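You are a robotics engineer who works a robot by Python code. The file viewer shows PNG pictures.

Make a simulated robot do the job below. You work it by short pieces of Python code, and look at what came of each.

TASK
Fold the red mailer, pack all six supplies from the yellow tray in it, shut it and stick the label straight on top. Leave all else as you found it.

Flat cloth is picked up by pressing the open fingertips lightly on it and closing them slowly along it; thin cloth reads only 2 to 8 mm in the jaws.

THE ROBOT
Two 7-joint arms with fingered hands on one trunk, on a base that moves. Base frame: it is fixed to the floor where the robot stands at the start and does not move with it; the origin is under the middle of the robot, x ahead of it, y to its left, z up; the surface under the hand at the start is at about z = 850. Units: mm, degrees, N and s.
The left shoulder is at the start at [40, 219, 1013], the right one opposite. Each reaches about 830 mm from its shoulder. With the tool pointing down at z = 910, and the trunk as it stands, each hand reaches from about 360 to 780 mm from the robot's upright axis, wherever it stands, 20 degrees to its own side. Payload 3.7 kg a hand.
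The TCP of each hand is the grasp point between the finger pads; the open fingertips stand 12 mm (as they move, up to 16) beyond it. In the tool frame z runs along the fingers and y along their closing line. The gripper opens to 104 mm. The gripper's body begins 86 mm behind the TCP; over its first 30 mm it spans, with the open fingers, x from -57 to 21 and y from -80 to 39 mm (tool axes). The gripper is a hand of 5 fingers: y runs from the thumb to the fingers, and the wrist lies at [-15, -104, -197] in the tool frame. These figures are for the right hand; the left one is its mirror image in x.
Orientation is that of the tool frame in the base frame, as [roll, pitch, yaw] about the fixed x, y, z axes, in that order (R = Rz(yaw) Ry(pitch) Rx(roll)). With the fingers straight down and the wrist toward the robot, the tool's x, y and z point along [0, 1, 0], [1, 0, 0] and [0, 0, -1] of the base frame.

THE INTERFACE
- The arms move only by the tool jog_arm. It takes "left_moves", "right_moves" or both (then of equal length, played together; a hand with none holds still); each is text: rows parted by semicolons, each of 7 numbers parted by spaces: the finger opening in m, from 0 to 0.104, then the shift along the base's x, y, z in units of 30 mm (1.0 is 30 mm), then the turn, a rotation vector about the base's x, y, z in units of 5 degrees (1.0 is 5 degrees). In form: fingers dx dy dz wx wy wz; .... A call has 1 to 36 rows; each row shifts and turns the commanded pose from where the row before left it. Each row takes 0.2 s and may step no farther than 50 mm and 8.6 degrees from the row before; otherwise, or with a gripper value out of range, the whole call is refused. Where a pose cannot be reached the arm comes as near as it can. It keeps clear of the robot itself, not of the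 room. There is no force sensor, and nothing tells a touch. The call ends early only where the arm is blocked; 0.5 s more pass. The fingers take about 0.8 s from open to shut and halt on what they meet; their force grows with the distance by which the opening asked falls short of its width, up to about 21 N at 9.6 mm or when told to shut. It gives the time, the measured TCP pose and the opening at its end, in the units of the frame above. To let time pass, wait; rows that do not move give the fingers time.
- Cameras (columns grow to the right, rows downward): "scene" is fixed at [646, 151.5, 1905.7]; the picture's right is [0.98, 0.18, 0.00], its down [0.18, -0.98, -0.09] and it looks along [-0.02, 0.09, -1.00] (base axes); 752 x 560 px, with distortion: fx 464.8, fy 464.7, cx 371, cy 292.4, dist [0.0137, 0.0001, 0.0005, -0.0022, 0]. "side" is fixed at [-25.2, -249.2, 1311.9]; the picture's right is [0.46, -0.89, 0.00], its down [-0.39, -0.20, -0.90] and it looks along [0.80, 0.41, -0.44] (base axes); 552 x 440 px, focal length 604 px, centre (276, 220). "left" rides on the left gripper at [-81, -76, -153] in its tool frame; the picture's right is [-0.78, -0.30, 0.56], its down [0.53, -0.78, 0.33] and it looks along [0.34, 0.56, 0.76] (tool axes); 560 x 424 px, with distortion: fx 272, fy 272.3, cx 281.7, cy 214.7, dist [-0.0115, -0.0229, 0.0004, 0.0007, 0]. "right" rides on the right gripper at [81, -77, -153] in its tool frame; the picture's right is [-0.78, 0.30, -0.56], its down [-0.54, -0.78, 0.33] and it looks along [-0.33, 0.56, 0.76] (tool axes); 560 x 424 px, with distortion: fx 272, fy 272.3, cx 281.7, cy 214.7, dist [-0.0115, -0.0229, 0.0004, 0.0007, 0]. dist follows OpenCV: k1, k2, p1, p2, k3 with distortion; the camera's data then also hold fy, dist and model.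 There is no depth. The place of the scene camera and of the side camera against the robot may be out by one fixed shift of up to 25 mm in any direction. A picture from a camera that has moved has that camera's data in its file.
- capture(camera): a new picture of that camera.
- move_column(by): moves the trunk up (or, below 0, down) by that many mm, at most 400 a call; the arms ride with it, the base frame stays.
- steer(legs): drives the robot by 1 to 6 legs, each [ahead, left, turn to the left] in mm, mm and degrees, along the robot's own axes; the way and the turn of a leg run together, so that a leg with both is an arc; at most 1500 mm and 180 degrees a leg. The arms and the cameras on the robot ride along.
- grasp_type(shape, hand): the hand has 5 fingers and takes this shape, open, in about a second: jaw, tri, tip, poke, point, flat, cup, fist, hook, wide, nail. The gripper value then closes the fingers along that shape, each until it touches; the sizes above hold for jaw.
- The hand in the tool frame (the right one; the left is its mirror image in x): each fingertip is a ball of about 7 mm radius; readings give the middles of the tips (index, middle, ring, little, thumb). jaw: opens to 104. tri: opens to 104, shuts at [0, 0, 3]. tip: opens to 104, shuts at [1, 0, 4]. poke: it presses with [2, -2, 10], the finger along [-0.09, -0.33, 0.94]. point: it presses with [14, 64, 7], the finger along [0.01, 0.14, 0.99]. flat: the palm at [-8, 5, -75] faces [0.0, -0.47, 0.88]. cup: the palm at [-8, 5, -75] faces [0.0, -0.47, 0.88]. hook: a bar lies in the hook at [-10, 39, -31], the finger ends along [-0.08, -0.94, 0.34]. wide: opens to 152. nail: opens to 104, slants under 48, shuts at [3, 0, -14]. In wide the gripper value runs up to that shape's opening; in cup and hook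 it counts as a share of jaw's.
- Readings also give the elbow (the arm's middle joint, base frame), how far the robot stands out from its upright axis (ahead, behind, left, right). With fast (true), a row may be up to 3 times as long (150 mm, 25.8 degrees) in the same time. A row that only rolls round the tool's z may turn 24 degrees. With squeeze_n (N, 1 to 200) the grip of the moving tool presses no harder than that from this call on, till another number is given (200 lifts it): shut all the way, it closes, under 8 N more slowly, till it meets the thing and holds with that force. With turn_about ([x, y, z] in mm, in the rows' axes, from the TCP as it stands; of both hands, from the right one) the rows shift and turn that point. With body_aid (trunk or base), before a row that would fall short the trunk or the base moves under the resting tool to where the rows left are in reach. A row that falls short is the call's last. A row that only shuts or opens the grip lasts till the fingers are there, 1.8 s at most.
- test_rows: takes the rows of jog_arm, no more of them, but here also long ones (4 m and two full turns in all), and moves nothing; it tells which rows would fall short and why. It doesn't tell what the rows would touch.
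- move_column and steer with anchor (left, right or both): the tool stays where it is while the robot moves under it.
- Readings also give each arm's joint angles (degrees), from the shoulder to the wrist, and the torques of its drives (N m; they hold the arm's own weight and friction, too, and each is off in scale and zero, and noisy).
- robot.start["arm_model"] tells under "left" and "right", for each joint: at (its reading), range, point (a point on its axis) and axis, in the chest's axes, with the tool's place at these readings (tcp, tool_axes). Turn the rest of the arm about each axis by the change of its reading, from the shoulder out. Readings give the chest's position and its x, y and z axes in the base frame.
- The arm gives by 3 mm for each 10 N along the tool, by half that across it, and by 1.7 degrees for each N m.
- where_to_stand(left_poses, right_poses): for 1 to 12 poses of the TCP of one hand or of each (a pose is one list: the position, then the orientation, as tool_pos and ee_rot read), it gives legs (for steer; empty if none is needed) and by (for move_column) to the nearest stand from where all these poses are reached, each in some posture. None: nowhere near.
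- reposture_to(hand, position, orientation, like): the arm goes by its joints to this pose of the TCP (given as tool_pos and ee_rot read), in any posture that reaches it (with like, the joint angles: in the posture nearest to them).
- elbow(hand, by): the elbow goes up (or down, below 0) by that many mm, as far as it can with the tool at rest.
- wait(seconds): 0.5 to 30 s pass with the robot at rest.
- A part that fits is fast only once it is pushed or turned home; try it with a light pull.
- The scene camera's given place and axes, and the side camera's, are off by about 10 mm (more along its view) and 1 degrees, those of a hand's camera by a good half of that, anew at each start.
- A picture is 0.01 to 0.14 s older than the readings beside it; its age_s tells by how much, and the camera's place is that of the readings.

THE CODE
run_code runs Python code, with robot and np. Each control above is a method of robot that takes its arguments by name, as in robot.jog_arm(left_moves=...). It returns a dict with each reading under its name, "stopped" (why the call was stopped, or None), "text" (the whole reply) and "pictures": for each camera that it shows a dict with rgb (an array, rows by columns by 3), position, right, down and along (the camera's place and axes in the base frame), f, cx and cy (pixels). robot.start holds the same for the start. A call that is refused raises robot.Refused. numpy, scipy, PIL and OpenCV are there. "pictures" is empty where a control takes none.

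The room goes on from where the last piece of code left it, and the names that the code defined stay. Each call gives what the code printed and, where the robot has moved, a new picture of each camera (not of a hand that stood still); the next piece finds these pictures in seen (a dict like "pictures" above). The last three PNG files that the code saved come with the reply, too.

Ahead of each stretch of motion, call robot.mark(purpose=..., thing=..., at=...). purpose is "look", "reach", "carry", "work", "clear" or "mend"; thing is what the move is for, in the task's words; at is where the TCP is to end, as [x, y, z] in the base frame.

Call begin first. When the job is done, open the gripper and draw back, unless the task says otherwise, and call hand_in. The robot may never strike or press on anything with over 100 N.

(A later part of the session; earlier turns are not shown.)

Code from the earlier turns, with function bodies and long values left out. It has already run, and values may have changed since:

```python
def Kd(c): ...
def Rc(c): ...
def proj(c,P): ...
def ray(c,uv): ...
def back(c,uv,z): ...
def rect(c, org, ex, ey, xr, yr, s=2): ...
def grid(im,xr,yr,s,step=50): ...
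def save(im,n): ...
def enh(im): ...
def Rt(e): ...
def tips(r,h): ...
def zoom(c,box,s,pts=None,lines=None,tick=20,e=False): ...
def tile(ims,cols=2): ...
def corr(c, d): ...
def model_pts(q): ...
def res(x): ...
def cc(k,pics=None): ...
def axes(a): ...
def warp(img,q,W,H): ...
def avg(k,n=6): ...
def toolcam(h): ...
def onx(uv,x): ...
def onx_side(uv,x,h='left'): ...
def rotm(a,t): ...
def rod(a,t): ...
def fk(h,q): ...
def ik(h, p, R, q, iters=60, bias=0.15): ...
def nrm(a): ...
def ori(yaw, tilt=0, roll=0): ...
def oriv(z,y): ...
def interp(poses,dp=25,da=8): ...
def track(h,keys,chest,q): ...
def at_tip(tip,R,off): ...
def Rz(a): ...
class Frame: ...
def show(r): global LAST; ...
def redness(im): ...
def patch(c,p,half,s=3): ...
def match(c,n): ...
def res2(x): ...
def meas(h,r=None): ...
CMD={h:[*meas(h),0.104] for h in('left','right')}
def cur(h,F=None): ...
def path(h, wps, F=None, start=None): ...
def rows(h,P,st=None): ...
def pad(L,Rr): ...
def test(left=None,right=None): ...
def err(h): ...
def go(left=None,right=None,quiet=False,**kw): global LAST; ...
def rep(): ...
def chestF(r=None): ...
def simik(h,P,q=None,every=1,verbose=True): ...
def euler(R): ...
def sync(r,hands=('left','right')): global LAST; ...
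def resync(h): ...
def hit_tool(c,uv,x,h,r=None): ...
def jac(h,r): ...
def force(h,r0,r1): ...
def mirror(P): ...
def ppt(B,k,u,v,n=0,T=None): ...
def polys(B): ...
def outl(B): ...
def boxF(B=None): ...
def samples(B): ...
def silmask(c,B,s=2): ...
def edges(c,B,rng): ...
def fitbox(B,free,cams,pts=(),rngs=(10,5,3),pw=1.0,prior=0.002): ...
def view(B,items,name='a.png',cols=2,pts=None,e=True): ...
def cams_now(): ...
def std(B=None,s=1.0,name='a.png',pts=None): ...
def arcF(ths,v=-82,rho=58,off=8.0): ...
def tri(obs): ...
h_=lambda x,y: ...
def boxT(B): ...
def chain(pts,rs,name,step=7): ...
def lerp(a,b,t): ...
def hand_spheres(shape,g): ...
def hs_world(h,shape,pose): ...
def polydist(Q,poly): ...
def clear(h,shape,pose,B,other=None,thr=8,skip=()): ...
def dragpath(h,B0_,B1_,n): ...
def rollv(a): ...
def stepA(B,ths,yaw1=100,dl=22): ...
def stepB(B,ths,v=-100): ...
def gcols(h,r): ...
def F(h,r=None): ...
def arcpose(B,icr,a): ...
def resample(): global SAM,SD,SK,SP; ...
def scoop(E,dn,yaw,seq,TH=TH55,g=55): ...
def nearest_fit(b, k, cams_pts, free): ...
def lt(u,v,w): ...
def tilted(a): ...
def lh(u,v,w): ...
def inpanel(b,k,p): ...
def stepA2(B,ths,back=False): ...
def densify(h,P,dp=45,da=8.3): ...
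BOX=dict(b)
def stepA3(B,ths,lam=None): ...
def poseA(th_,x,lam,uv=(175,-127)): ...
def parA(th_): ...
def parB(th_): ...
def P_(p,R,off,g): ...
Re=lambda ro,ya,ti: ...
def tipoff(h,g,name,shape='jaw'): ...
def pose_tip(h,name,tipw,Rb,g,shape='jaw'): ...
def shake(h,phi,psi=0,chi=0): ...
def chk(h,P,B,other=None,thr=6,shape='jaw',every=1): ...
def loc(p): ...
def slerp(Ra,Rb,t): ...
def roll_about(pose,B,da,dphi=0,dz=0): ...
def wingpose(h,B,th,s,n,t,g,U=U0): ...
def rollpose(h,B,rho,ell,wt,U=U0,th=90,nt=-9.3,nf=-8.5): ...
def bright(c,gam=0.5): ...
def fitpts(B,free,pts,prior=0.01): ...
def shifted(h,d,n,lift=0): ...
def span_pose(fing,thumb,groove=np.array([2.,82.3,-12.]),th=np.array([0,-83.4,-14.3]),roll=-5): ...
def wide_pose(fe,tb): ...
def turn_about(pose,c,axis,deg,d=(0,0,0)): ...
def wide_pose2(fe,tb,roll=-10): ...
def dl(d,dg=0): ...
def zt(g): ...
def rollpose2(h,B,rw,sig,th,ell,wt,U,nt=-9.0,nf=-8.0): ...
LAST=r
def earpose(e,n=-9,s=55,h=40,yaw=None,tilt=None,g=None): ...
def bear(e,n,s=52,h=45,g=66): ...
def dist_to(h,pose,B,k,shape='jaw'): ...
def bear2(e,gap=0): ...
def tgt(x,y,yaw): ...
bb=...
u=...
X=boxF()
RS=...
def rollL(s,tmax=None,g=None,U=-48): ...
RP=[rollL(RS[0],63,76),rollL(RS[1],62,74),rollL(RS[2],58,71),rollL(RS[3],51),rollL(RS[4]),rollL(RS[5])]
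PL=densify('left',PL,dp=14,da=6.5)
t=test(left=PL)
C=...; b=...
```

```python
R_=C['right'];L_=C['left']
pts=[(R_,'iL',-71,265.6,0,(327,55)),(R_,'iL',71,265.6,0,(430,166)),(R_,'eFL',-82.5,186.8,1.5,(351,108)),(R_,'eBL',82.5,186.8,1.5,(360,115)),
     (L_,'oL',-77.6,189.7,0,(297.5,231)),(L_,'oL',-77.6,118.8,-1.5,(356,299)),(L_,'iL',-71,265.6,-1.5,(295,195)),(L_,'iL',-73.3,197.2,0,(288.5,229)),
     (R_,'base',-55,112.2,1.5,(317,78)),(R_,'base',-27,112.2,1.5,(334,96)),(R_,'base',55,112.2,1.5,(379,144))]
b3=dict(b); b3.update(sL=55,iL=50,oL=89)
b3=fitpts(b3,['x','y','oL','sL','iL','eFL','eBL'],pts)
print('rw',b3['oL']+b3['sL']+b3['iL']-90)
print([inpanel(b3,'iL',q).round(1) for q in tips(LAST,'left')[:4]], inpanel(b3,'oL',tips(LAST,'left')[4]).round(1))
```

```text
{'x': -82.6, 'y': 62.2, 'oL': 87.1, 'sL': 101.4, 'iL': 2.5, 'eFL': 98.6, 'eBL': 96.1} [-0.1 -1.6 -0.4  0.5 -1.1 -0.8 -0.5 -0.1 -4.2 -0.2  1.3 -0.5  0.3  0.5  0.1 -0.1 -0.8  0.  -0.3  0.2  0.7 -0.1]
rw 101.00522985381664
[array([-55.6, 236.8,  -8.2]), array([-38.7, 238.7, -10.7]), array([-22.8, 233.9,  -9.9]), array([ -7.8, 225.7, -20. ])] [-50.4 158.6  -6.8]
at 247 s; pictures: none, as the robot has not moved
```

```python
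BOX.update(b3); BOX.update(sL=55,iL=49); X=boxF()
print(X.l(tips(LAST,'left')).round(1), cur('left',X)[0])
RS2=[(116,53,87.5,43,38),(128,60,88,43,36),(140,66,88.5,44,34),(150,70,89,46,31)]
RP=[rollL(s,U=-49.5) for s in RS2]
PL=[p for p,_ in RP]
for p in PL: print(X.l(p[0]).round(1),round(p[2]*1000))
PL=densify('left',PL,dp=6,da=4); print(len(PL))
robot.mark(purpose='work',thing='left inner wall of the red mailer (roll it over the ears)',at=[float(v) for v in PL[-1][0]])
r=go(left=PL)
print(F('right'),F('left'))
C=cams_now()
b=dict(RP[-1][1])
b=fitbox(b,['x','y','yaw','oL','iL','fw','bw'],[C['scene'],C['right'],C['left'],C['side']],rngs=(8,4,3))
print(X.l(tips(LAST,'left')).round(1))
view(None,[(bright(C['right'],0.55),(290,0,470,180),5.4),(bright(C['left'],0.55),(200,150,380,330),5.4)],'c71.png',cols=2)
std(b,1.0,'c71b.png')
```

```text
[[-55.6  74.6  71.7]
 [-38.7  72.3  73.8]
 [-22.8  77.1  74. ]
 [ -7.8  83.3  85.4]
 [-50.4 127.6  40.9]] [-50.14 104.13  56.3 ]
[-49.5 102.8  55.9] 47
[-49.5 103.3  50.4] 41
[-49.5 104.4  45. ] 36
[-49.5 105.8  39.7] 31
8
t 251.7
left tcp [-160.3  147.2   42.9] err [ 1.3 -0.9  3.2] [-0.1 -0.1  0.2] g 37.4 q [  62.   74.  -96.  134. -107.   28.  163.]
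right tcp [-71.2 -51.   13.3] err [ 0.6 -0.2  7.3] [1.6 0.  0. ] g 96.2 q [  83.   35. -110.  100.  114.  -43.  -62.]
[  1.1   8.2 -18.3] [ 3.2 -8.  -6.3]
{'x': (-85.7, 0.1), 'y': (63.8, 0.3), 'yaw': (17.6, 0.1), 'oL': (89.4, 1.6), 'iL': (80.0, 500.0), 'fw': (86.3, 0.4), 'bw': (85.1, 0.1)} n [38, 49, 124, 85] med 0.46
[[-54.3  80.7  43.6]
 [-36.6  78.2  43.4]
 [-21.5  80.6  46.7]
 [ -7.2  81.9  58.2]
 [-48.6 128.2  37.5]]
at 252 s; pictures: scene, left, side, c71.png, c71b.png
```

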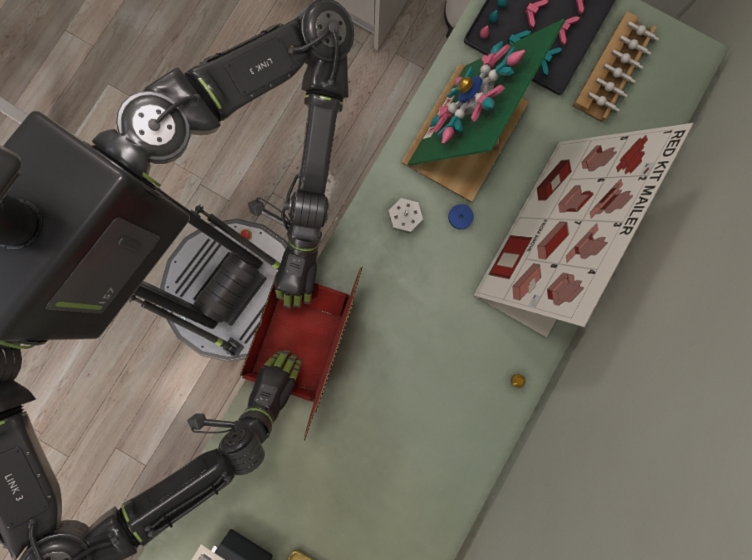

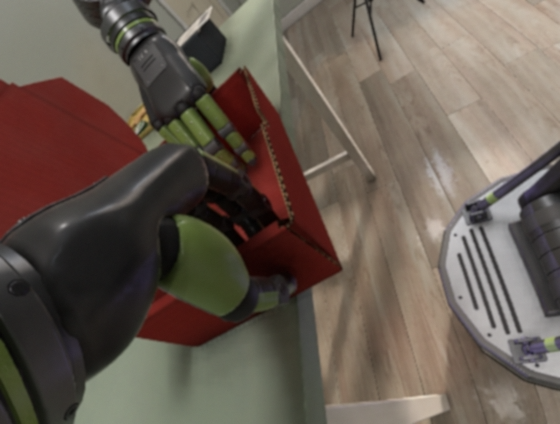

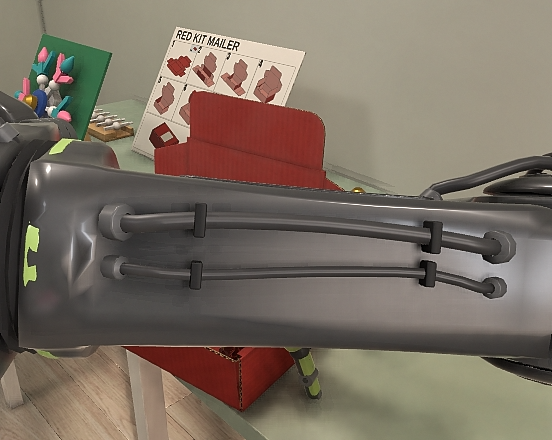

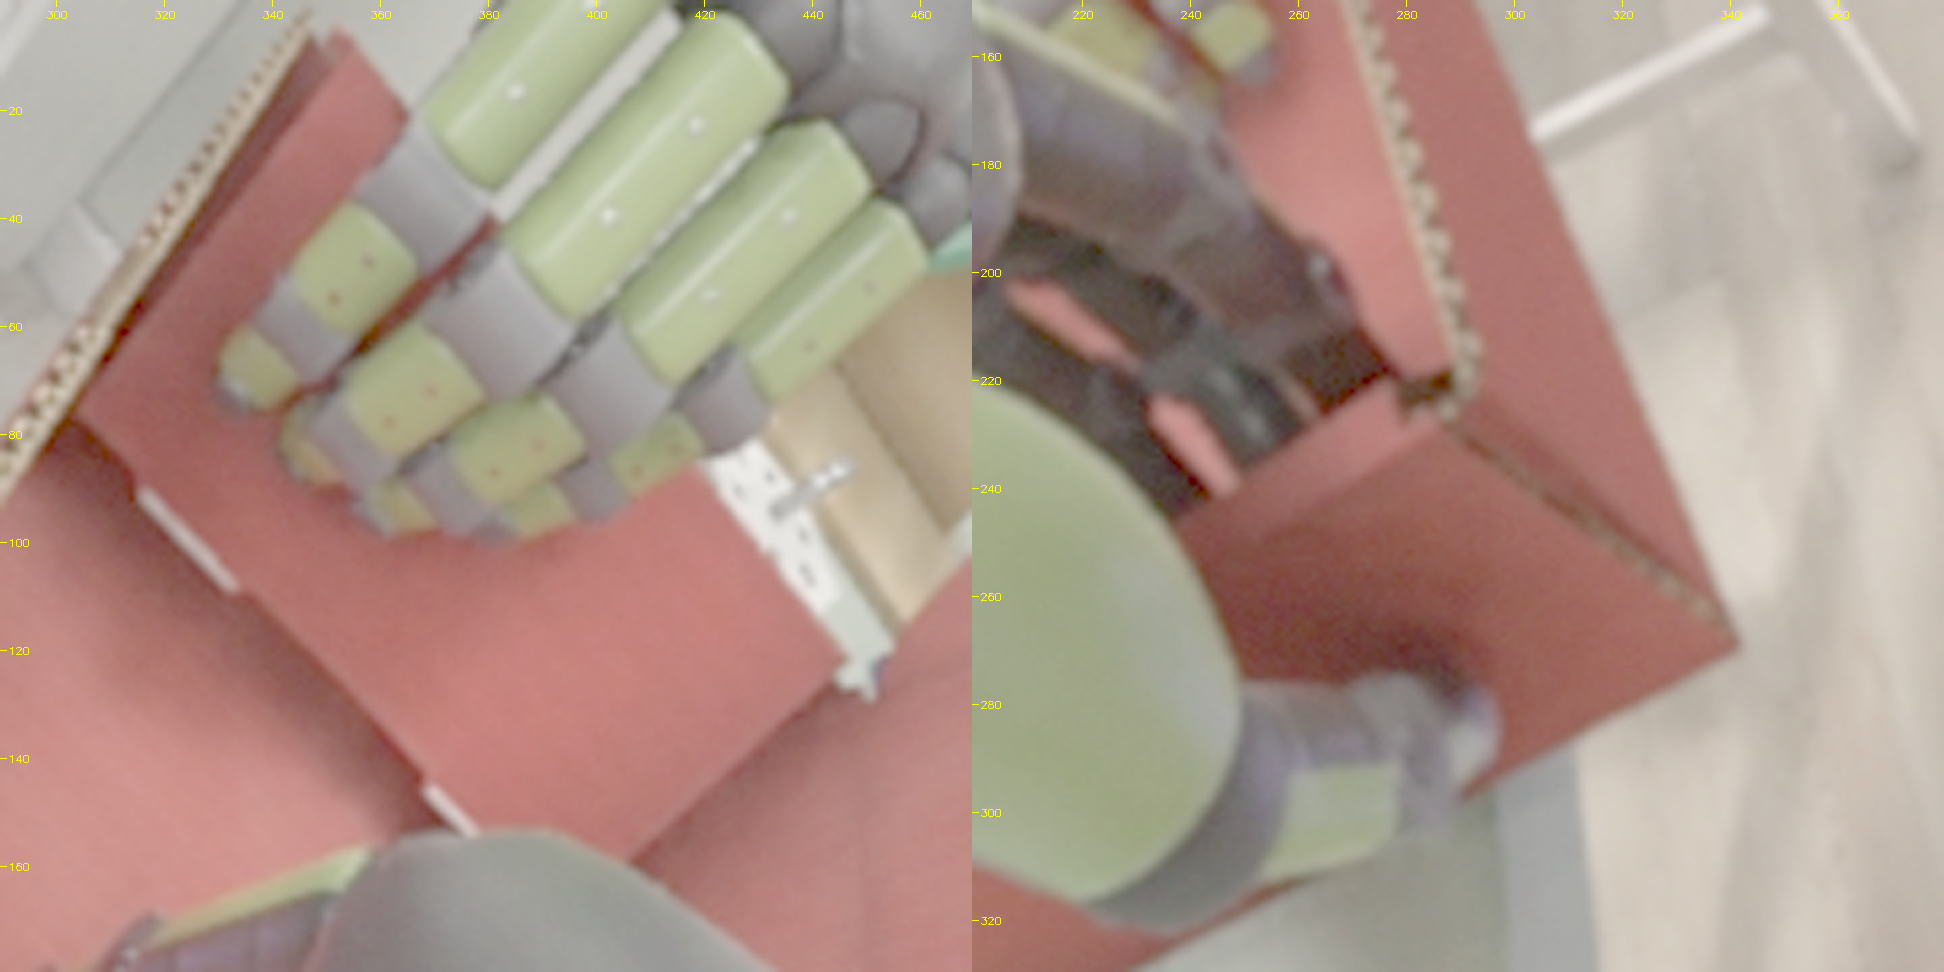

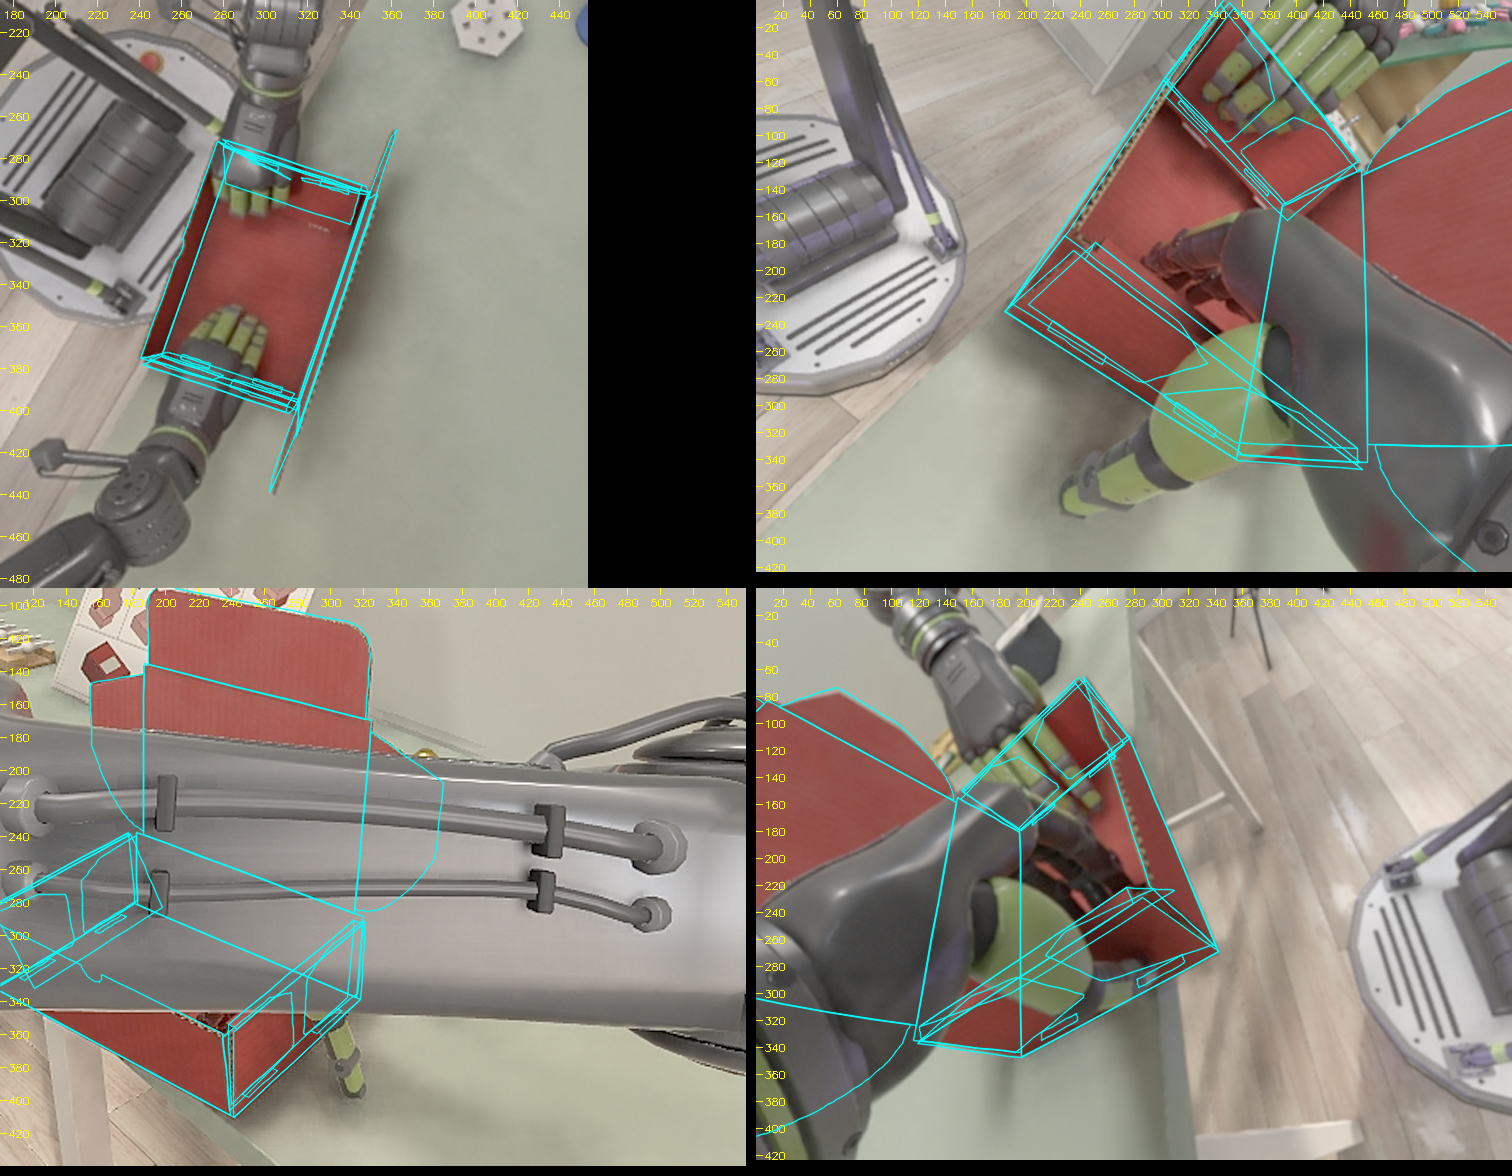

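```python
BOX.update(x=-84,y=62.8,yaw=17.5,oL=89.5,sL=65,iL=76,eFL=90,eBL=90); X=boxF()
print(X.l(tips(LAST,'left')).round(1), cur('left',X)[0])
PL=path('left',[((-48.5,108,34),ori(-90,5),25,5),((-48,111,29),ori(-90,1),18,5),((-48,114,26),ori(-90,0),10,5),((-48,114.5,26),ori(-90,0),0,5)],X)
t=test(left=PL); o=simik('left',PL)
if 'every row' in t:
    robot.mark(purpose='work',thing='left inner wall of the red mailer (press it out against the ears)',at=[float(v) for v in PL[-1][0]])
    r=go(left=PL+[PL[-1]])
    print(F('right'),F('left'))
    C=cams_now()
    print(X.l(tips(LAST,'left')).round(1))
    view(None,[(bright(C['right'],0.55),(290,0,470,180),5.4),(bright(C['left'],0.55),(200,150,380,330),5.4)],'c72.png',cols=2)
```

```text
[[-53.1  79.7  43.6]
 [-35.4  77.2  43.4]
 [-20.3  79.6  46.7]
 [ -6.1  80.8  58.2]
 [-47.5 127.1  37.5]] [-48.38 104.74  39.66]
6 rows: every row is in reach
left fingertips at the last pose, as now bent (base frame): [[456.0, 210.0, 872.0], [473.0, 205.0, 873.0], [489.0, 206.0, 876.0], [504.0, 202.0, 888.0], [469.0, 253.0, 873.0]]
0 [-162.  150.   37.] [  38.   72.  -68.  133. -107.   37.  160.] 0.0 0.0 [-342.  516.  283.] [-186.  275.  220.]
1 [-163.  151.   34.] [  17.   67.  -44.  133. -108.   49.  158.] 0.0 0.0 [-362.  504.  240.] [-185.  271.  221.]
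2 [-163.  153.   32.] [   1.   51.  -20.  133. -113.   69.  152.] 0.0 0.0 [-396.  459.  162.] [-183.  267.  223.]
3 [-163.  154.   29.] [  -3.   38.  -11.  133. -118.   83.  147.] 0.0 0.0 [-410.  409.  114.] [-181.  262.  224.]
4 [-164.  157.   26.] [  -3.   36.  -10.  133. -119.   86.  146.] 0.0 0.0 [-412.  401.  108.] [-181.  261.  223.]
5 [-164.  158.   26.] [  -3.   36.  -10.  133. -119.   86.  146.] 0.0 0.0 [-413.  401.  108.] [-181.  262.  223.]
t 255.6
left tcp [-162.8  153.7   33.1] err [ 1.4 -3.9  7.1] [-0.5 -0.7 -0.3] g 27.0 q [  64.   71.  -95.  135. -113.   38.  172.]
right tcp [-71.5 -51.6  13.7] err [ 0.3 -0.8  7.7] [ 1.6 -0.1 -0.2] g 96.9 q [  83.   35. -110.  100.  114.  -43.  -62.]
[  1.1  10.8 -21.2] [  4.4  -8.3 -21.6]
[[-53.7  94.2  30.2]
 [-36.7  92.3  32.3]
 [-20.9  93.7  34.7]
 [ -6.2  88.6  46. ]
 [-47.7 125.8  31.5]]
at 256 s; pictures: scene, left, side, c72.png
```

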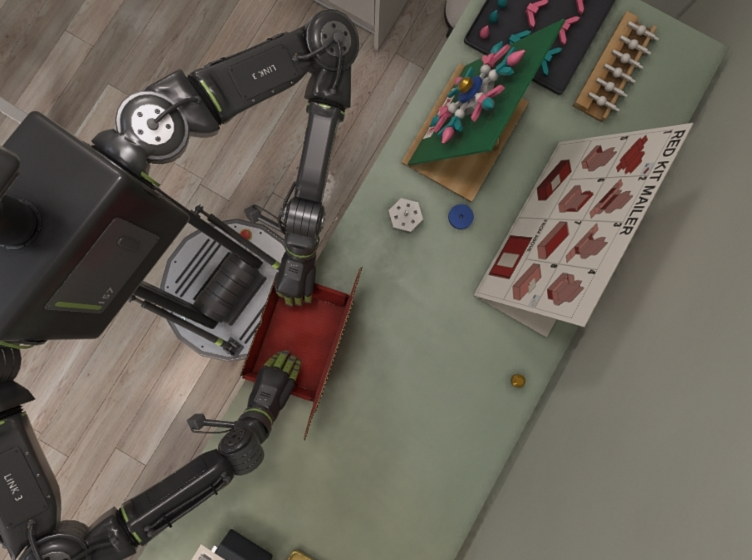

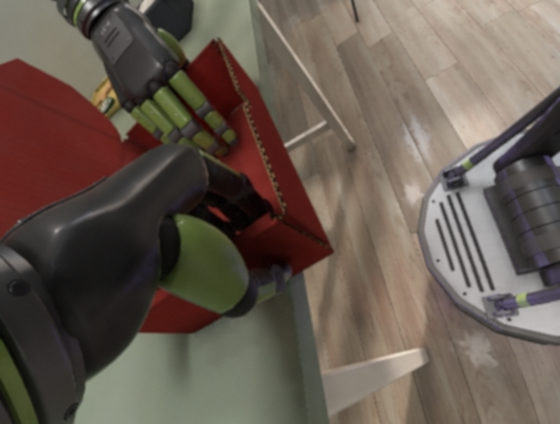

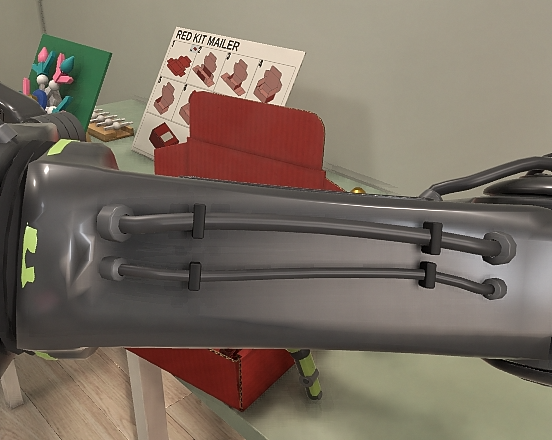

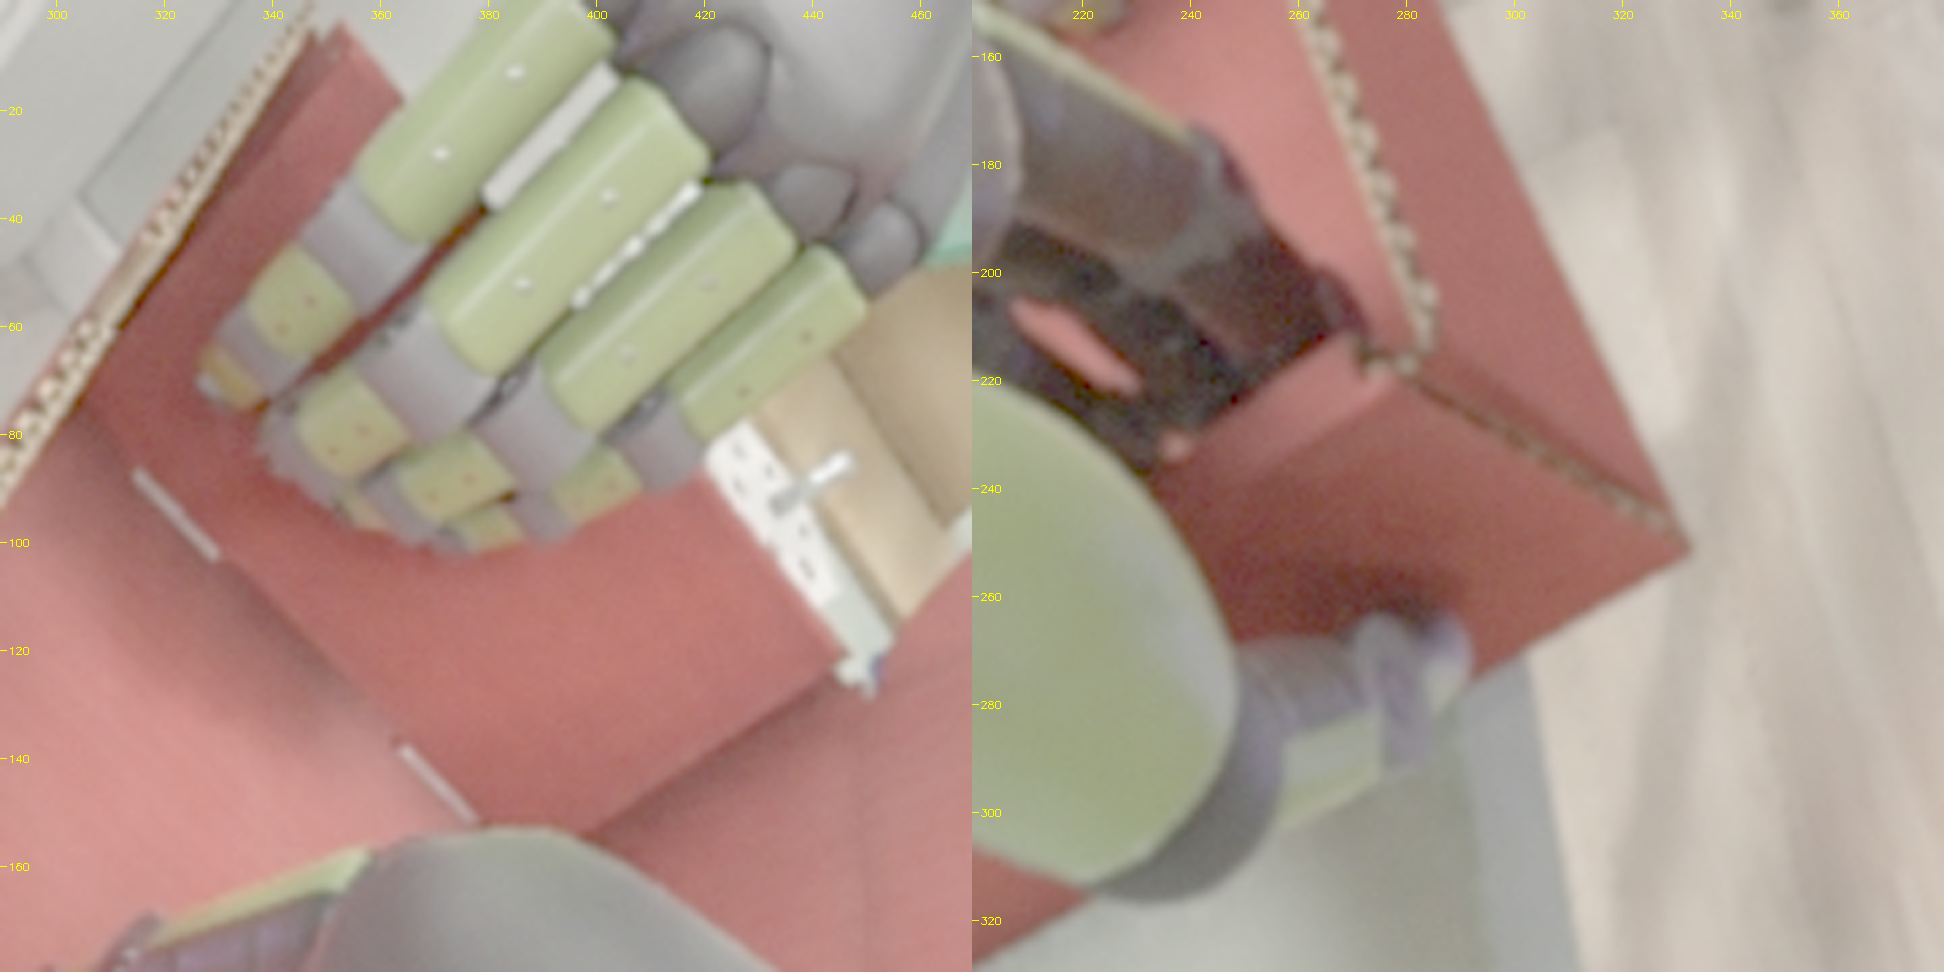

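```python
PL=path('left',[((-48,114.5,30),ori(-90,0),0,5),((-48,114.5,32.5),ori(-90,0),0,5)],X)
robot.mark(purpose='work',thing='left inner wall of the red mailer (press it out against the ears)',at=[float(v) for v in PL[-1][0]])
r=go(left=PL+[PL[-1]]*2)
print(F('right'),F('left'))
C=cams_now()
print(X.l(tips(LAST,'left')).round(1))
view(None,[(bright(C['right'],0.55),(290,0,470,180),5.4),(bright(C['left'],0.55),(200,150,380,330),5.4)],'c73.png',cols=2)
```

```text
t 256.8
left tcp [-162.7  154.7   35.9] err [ 1.5 -2.8  3.4] [-0.3 -0.3 -0.3] g 25.8 q [  64.   71.  -94.  135. -112.   39.  172.]
right tcp [-70.9 -51.2  13.6] err [ 0.9 -0.4  7.6] [ 1.6 -0.1 -0.2] g 96.9 q [  83.   35. -110.  100.  114.  -43.  -62.]
[  0.9  10.3 -20.5] [  5.2  -7.1 -10.6]
[[-52.7  94.6  32.8]
 [-36.3  93.3  35. ]
 [-20.4  94.5  36.1]
 [ -5.8  89.5  48.5]
 [-48.7 125.8  34.5]]
at 257 s; pictures: scene, side, c73.png
```

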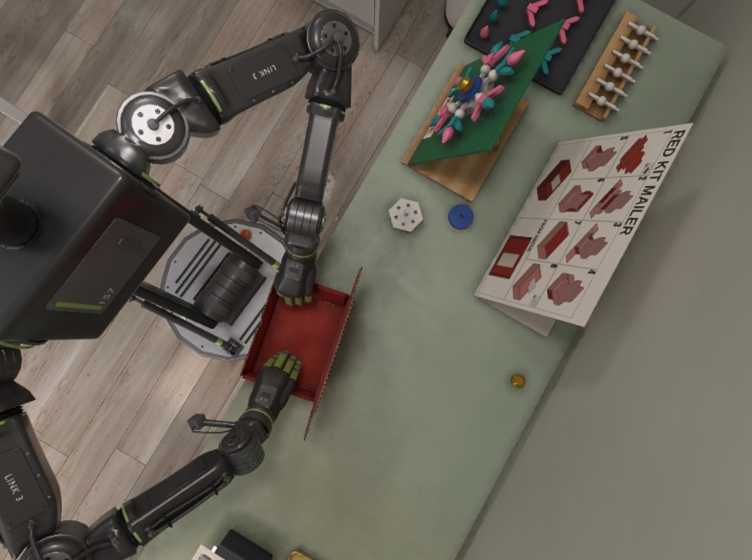

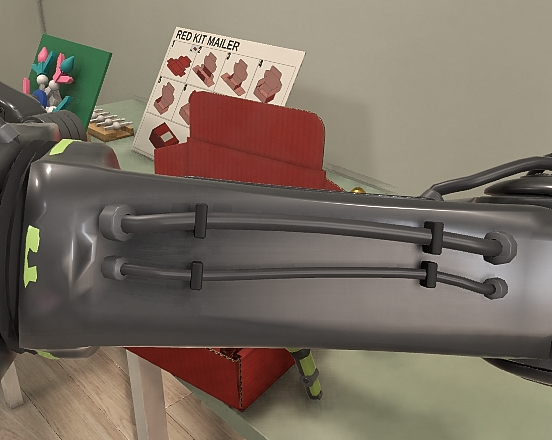

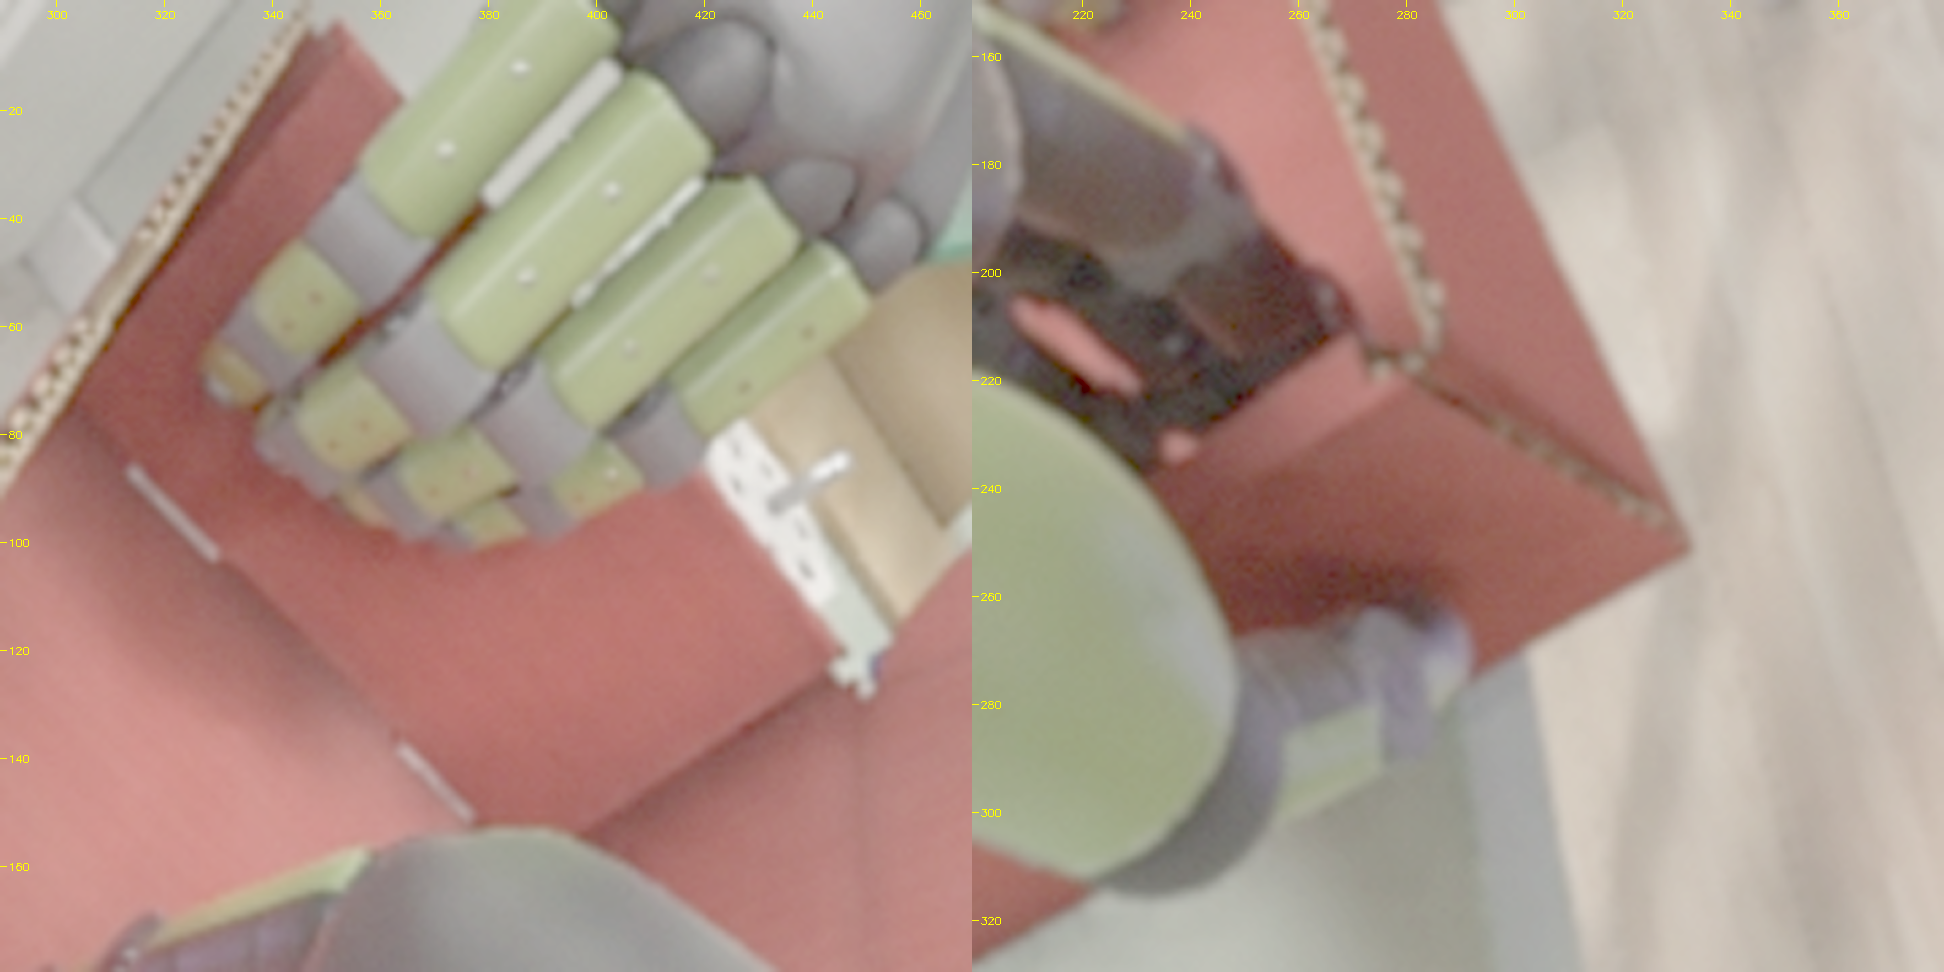

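```python
p,R,g=CMD['left']
r=go(left=[(p,R,0.020),(p,R,0.0)],squeeze_n=200)
print(F('right'),F('left'))
print(X.l(tips(LAST,'left')).round(1), LAST['left_fingertips'])
C=cams_now()
view(None,[(bright(C['right'],0.55),(290,0,470,180),5.4),(bright(C['left'],0.55),(200,150,380,330),5.4)],'c74.png',cols=2)
```

```text
t 260.0
left tcp [-162.5  154.5   36.2] err [ 1.7 -3.1  3.7] [-0.4 -0.4 -0.2] g 23.3 q [  64.   71.  -94.  135. -112.   39.  172.]
right tcp [-71.6 -51.   13.6] err [ 0.2 -0.2  7.6] [ 1.5 -0.1 -0.1] g 96.8 q [  83.   35. -110.  100.  114.  -43.  -62.]
[  2.1   8.5 -20.5] [ 3.8 -5.7 -9.1]
[[-54.5  94.6  33.8]
 [-36.   94.2  34.7]
 [-20.3  94.3  36.5]
 [ -5.3  92.2  49.1]
 [-47.2 124.5  34.8]] [[-7.2, 16.5, 2.5], [11.4, 16.8, 1.7], [27.1, 16.7, 0.0], [42.1, 18.8, -12.5], [0.1, -13.5, 1.3]]
at 260 s; pictures: scene, left, side, c74.png
```

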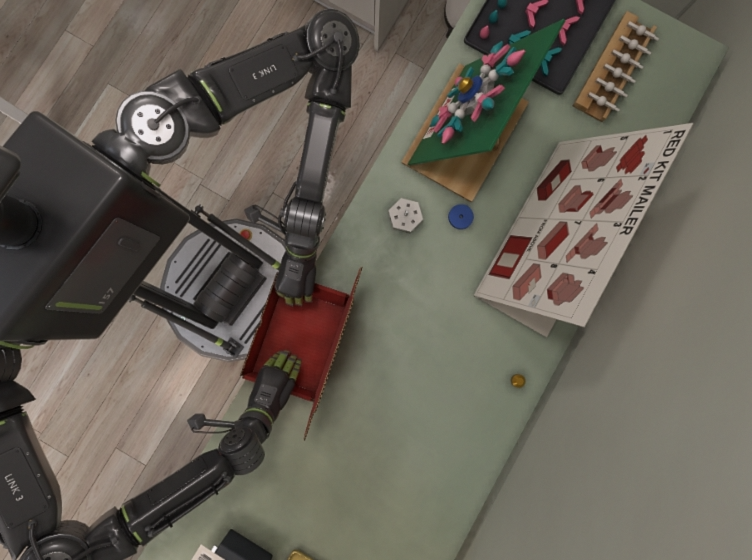

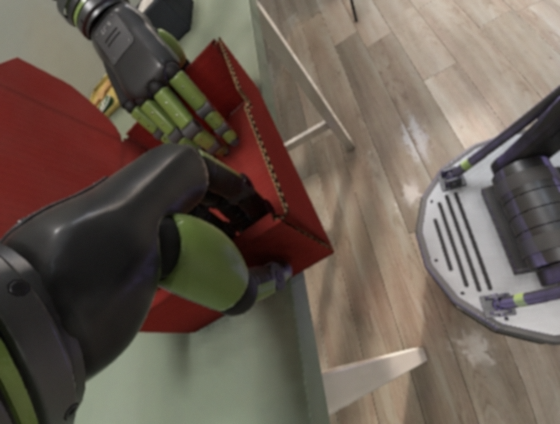

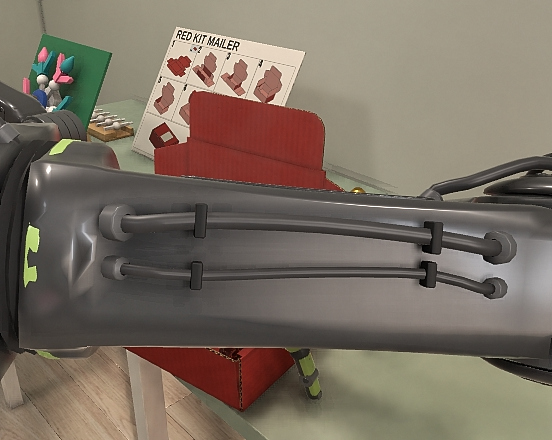

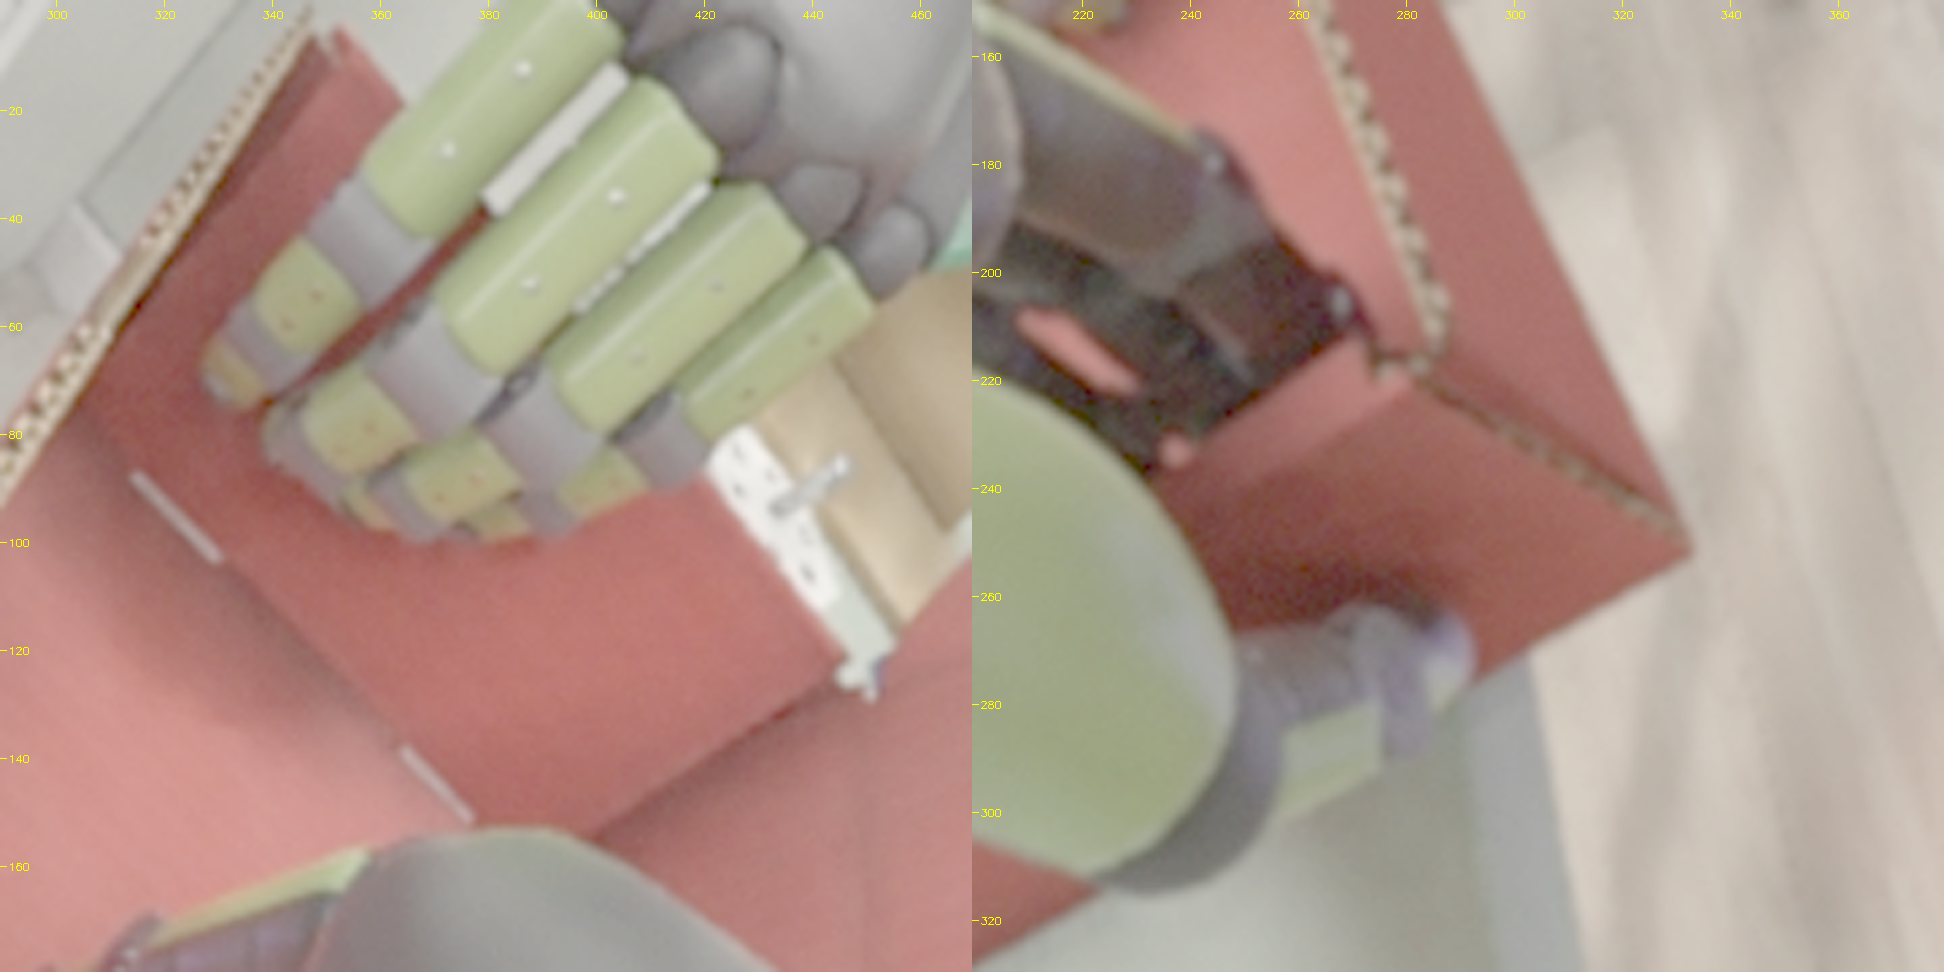

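```python
R_=C['right'];L_=C['left']
b=fitbox(BOX,['x','y','yaw','z','rx','ry','fw','bw'],[C['scene'],C['right'],C['left'],C['side']],rngs=(5,3))
for q,u in [((314.5,87),-55),((330,103),-27),((364,138),27),((377,151.5),55)]:
    o,d=R_['position'],ray(R_,q)
    R,t=boxT(b)['base']
    o_=(np.array(o)-t)@R; d_=d@R
    for w in (2,4,6,9):
        s=(w-o_[2])/d_[2]; print(u,w+1.5,(o_+s*d_)[:2].round(1),end=' | ')
    print()
bb=dict(b); bb.update(oL=90,sL=70,iL=96)
view(bb,[(bright(C['right'],0.55),(290,0,470,180),5.4),(bright(C['left'],0.55),(200,150,380,330),5.4)],'c75.png',cols=2)
u=proj(C['scene'],ppt(b,'base',0,100,0)).round().astype(int)
view(None,[(bright(C['scene'],0.6),(u[0]-55,u[1]-40,u[0]+55,u[1]+40),9)],'c75b.png',cols=1)
```

```text
{'x': (-84.2, 0.2), 'y': (63.8, 0.3), 'yaw': (17.4, 0.1), 'z': (-1.7, 0.2), 'rx': (0.3, 0.1), 'ry': (-0.2, 0.1), 'fw': (85.1, 0.3), 'bw': (85.8, 0.2)} n [60, 95, 106, 88] med 0.45
Traceback (most recent call last):
  File "code155", line 9, in <module>
    s=(w-o_[2])/d_[2]; print(u,w+1.5,(o_+s*d_)[:2].round(1),end=' | ')
                ~~^^^
IndexError: index 2 is out of bounds for axis 0 with size 1
at 260 s; pictures: none, as the robot has not moved
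```

```python
R,t=boxT(b)['base']
for q,u in [((314.5,87),-55),((330,103),-27),((364,138),27),((377,151.5),55)]:
    d=np.array(ray(R_,q)).reshape(3)
    o_=(np.array(R_['position'])-t)@R; d_=d@R
    for w in (2,4,6,9):
        s=(w-o_[2])/d_[2]; print(u,w+1.5,(o_+s*d_)[:2].round(1),end=' | ')
    print()
bb=dict(b); bb.update(oL=90,sL=70,iL=96)
view(bb,[(bright(C['right'],0.55),(290,0,470,180),5.4),(bright(C['left'],0.55),(200,150,380,330),5.4)],'c75.png',cols=2)
u=proj(C['scene'],ppt(b,'base',0,100,0)).round().astype(int)
view(None,[(bright(C['scene'],0.6),(u[0]-55,u[1]-40,u[0]+55,u[1]+40),9)],'c75b.png',cols=1)
```

```text
-55 3.5 [-51.3  94.7] | -55 5.5 [-51.9  91.2] | -55 7.5 [-52.4  87.7] | -55 10.5 [-53.2  82.5] | 
-27 3.5 [-27.3  94.3] | -27 5.5 [-28.1  90.8] | -27 7.5 [-28.9  87.3] | -27 10.5 [-30.1  82.1] | 
27 3.5 [30.1 93.7] | 27 5.5 [28.5 90.2] | 27 7.5 [27.  86.7] | 27 10.5 [24.7 81.5] | 
55 3.5 [53.9 93.3] | 55 5.5 [52.1 89.9] | 55 7.5 [50.2 86.4] | 55 10.5 [47.5 81.2] |
at 260 s; pictures: c75.png, c75b.png
```

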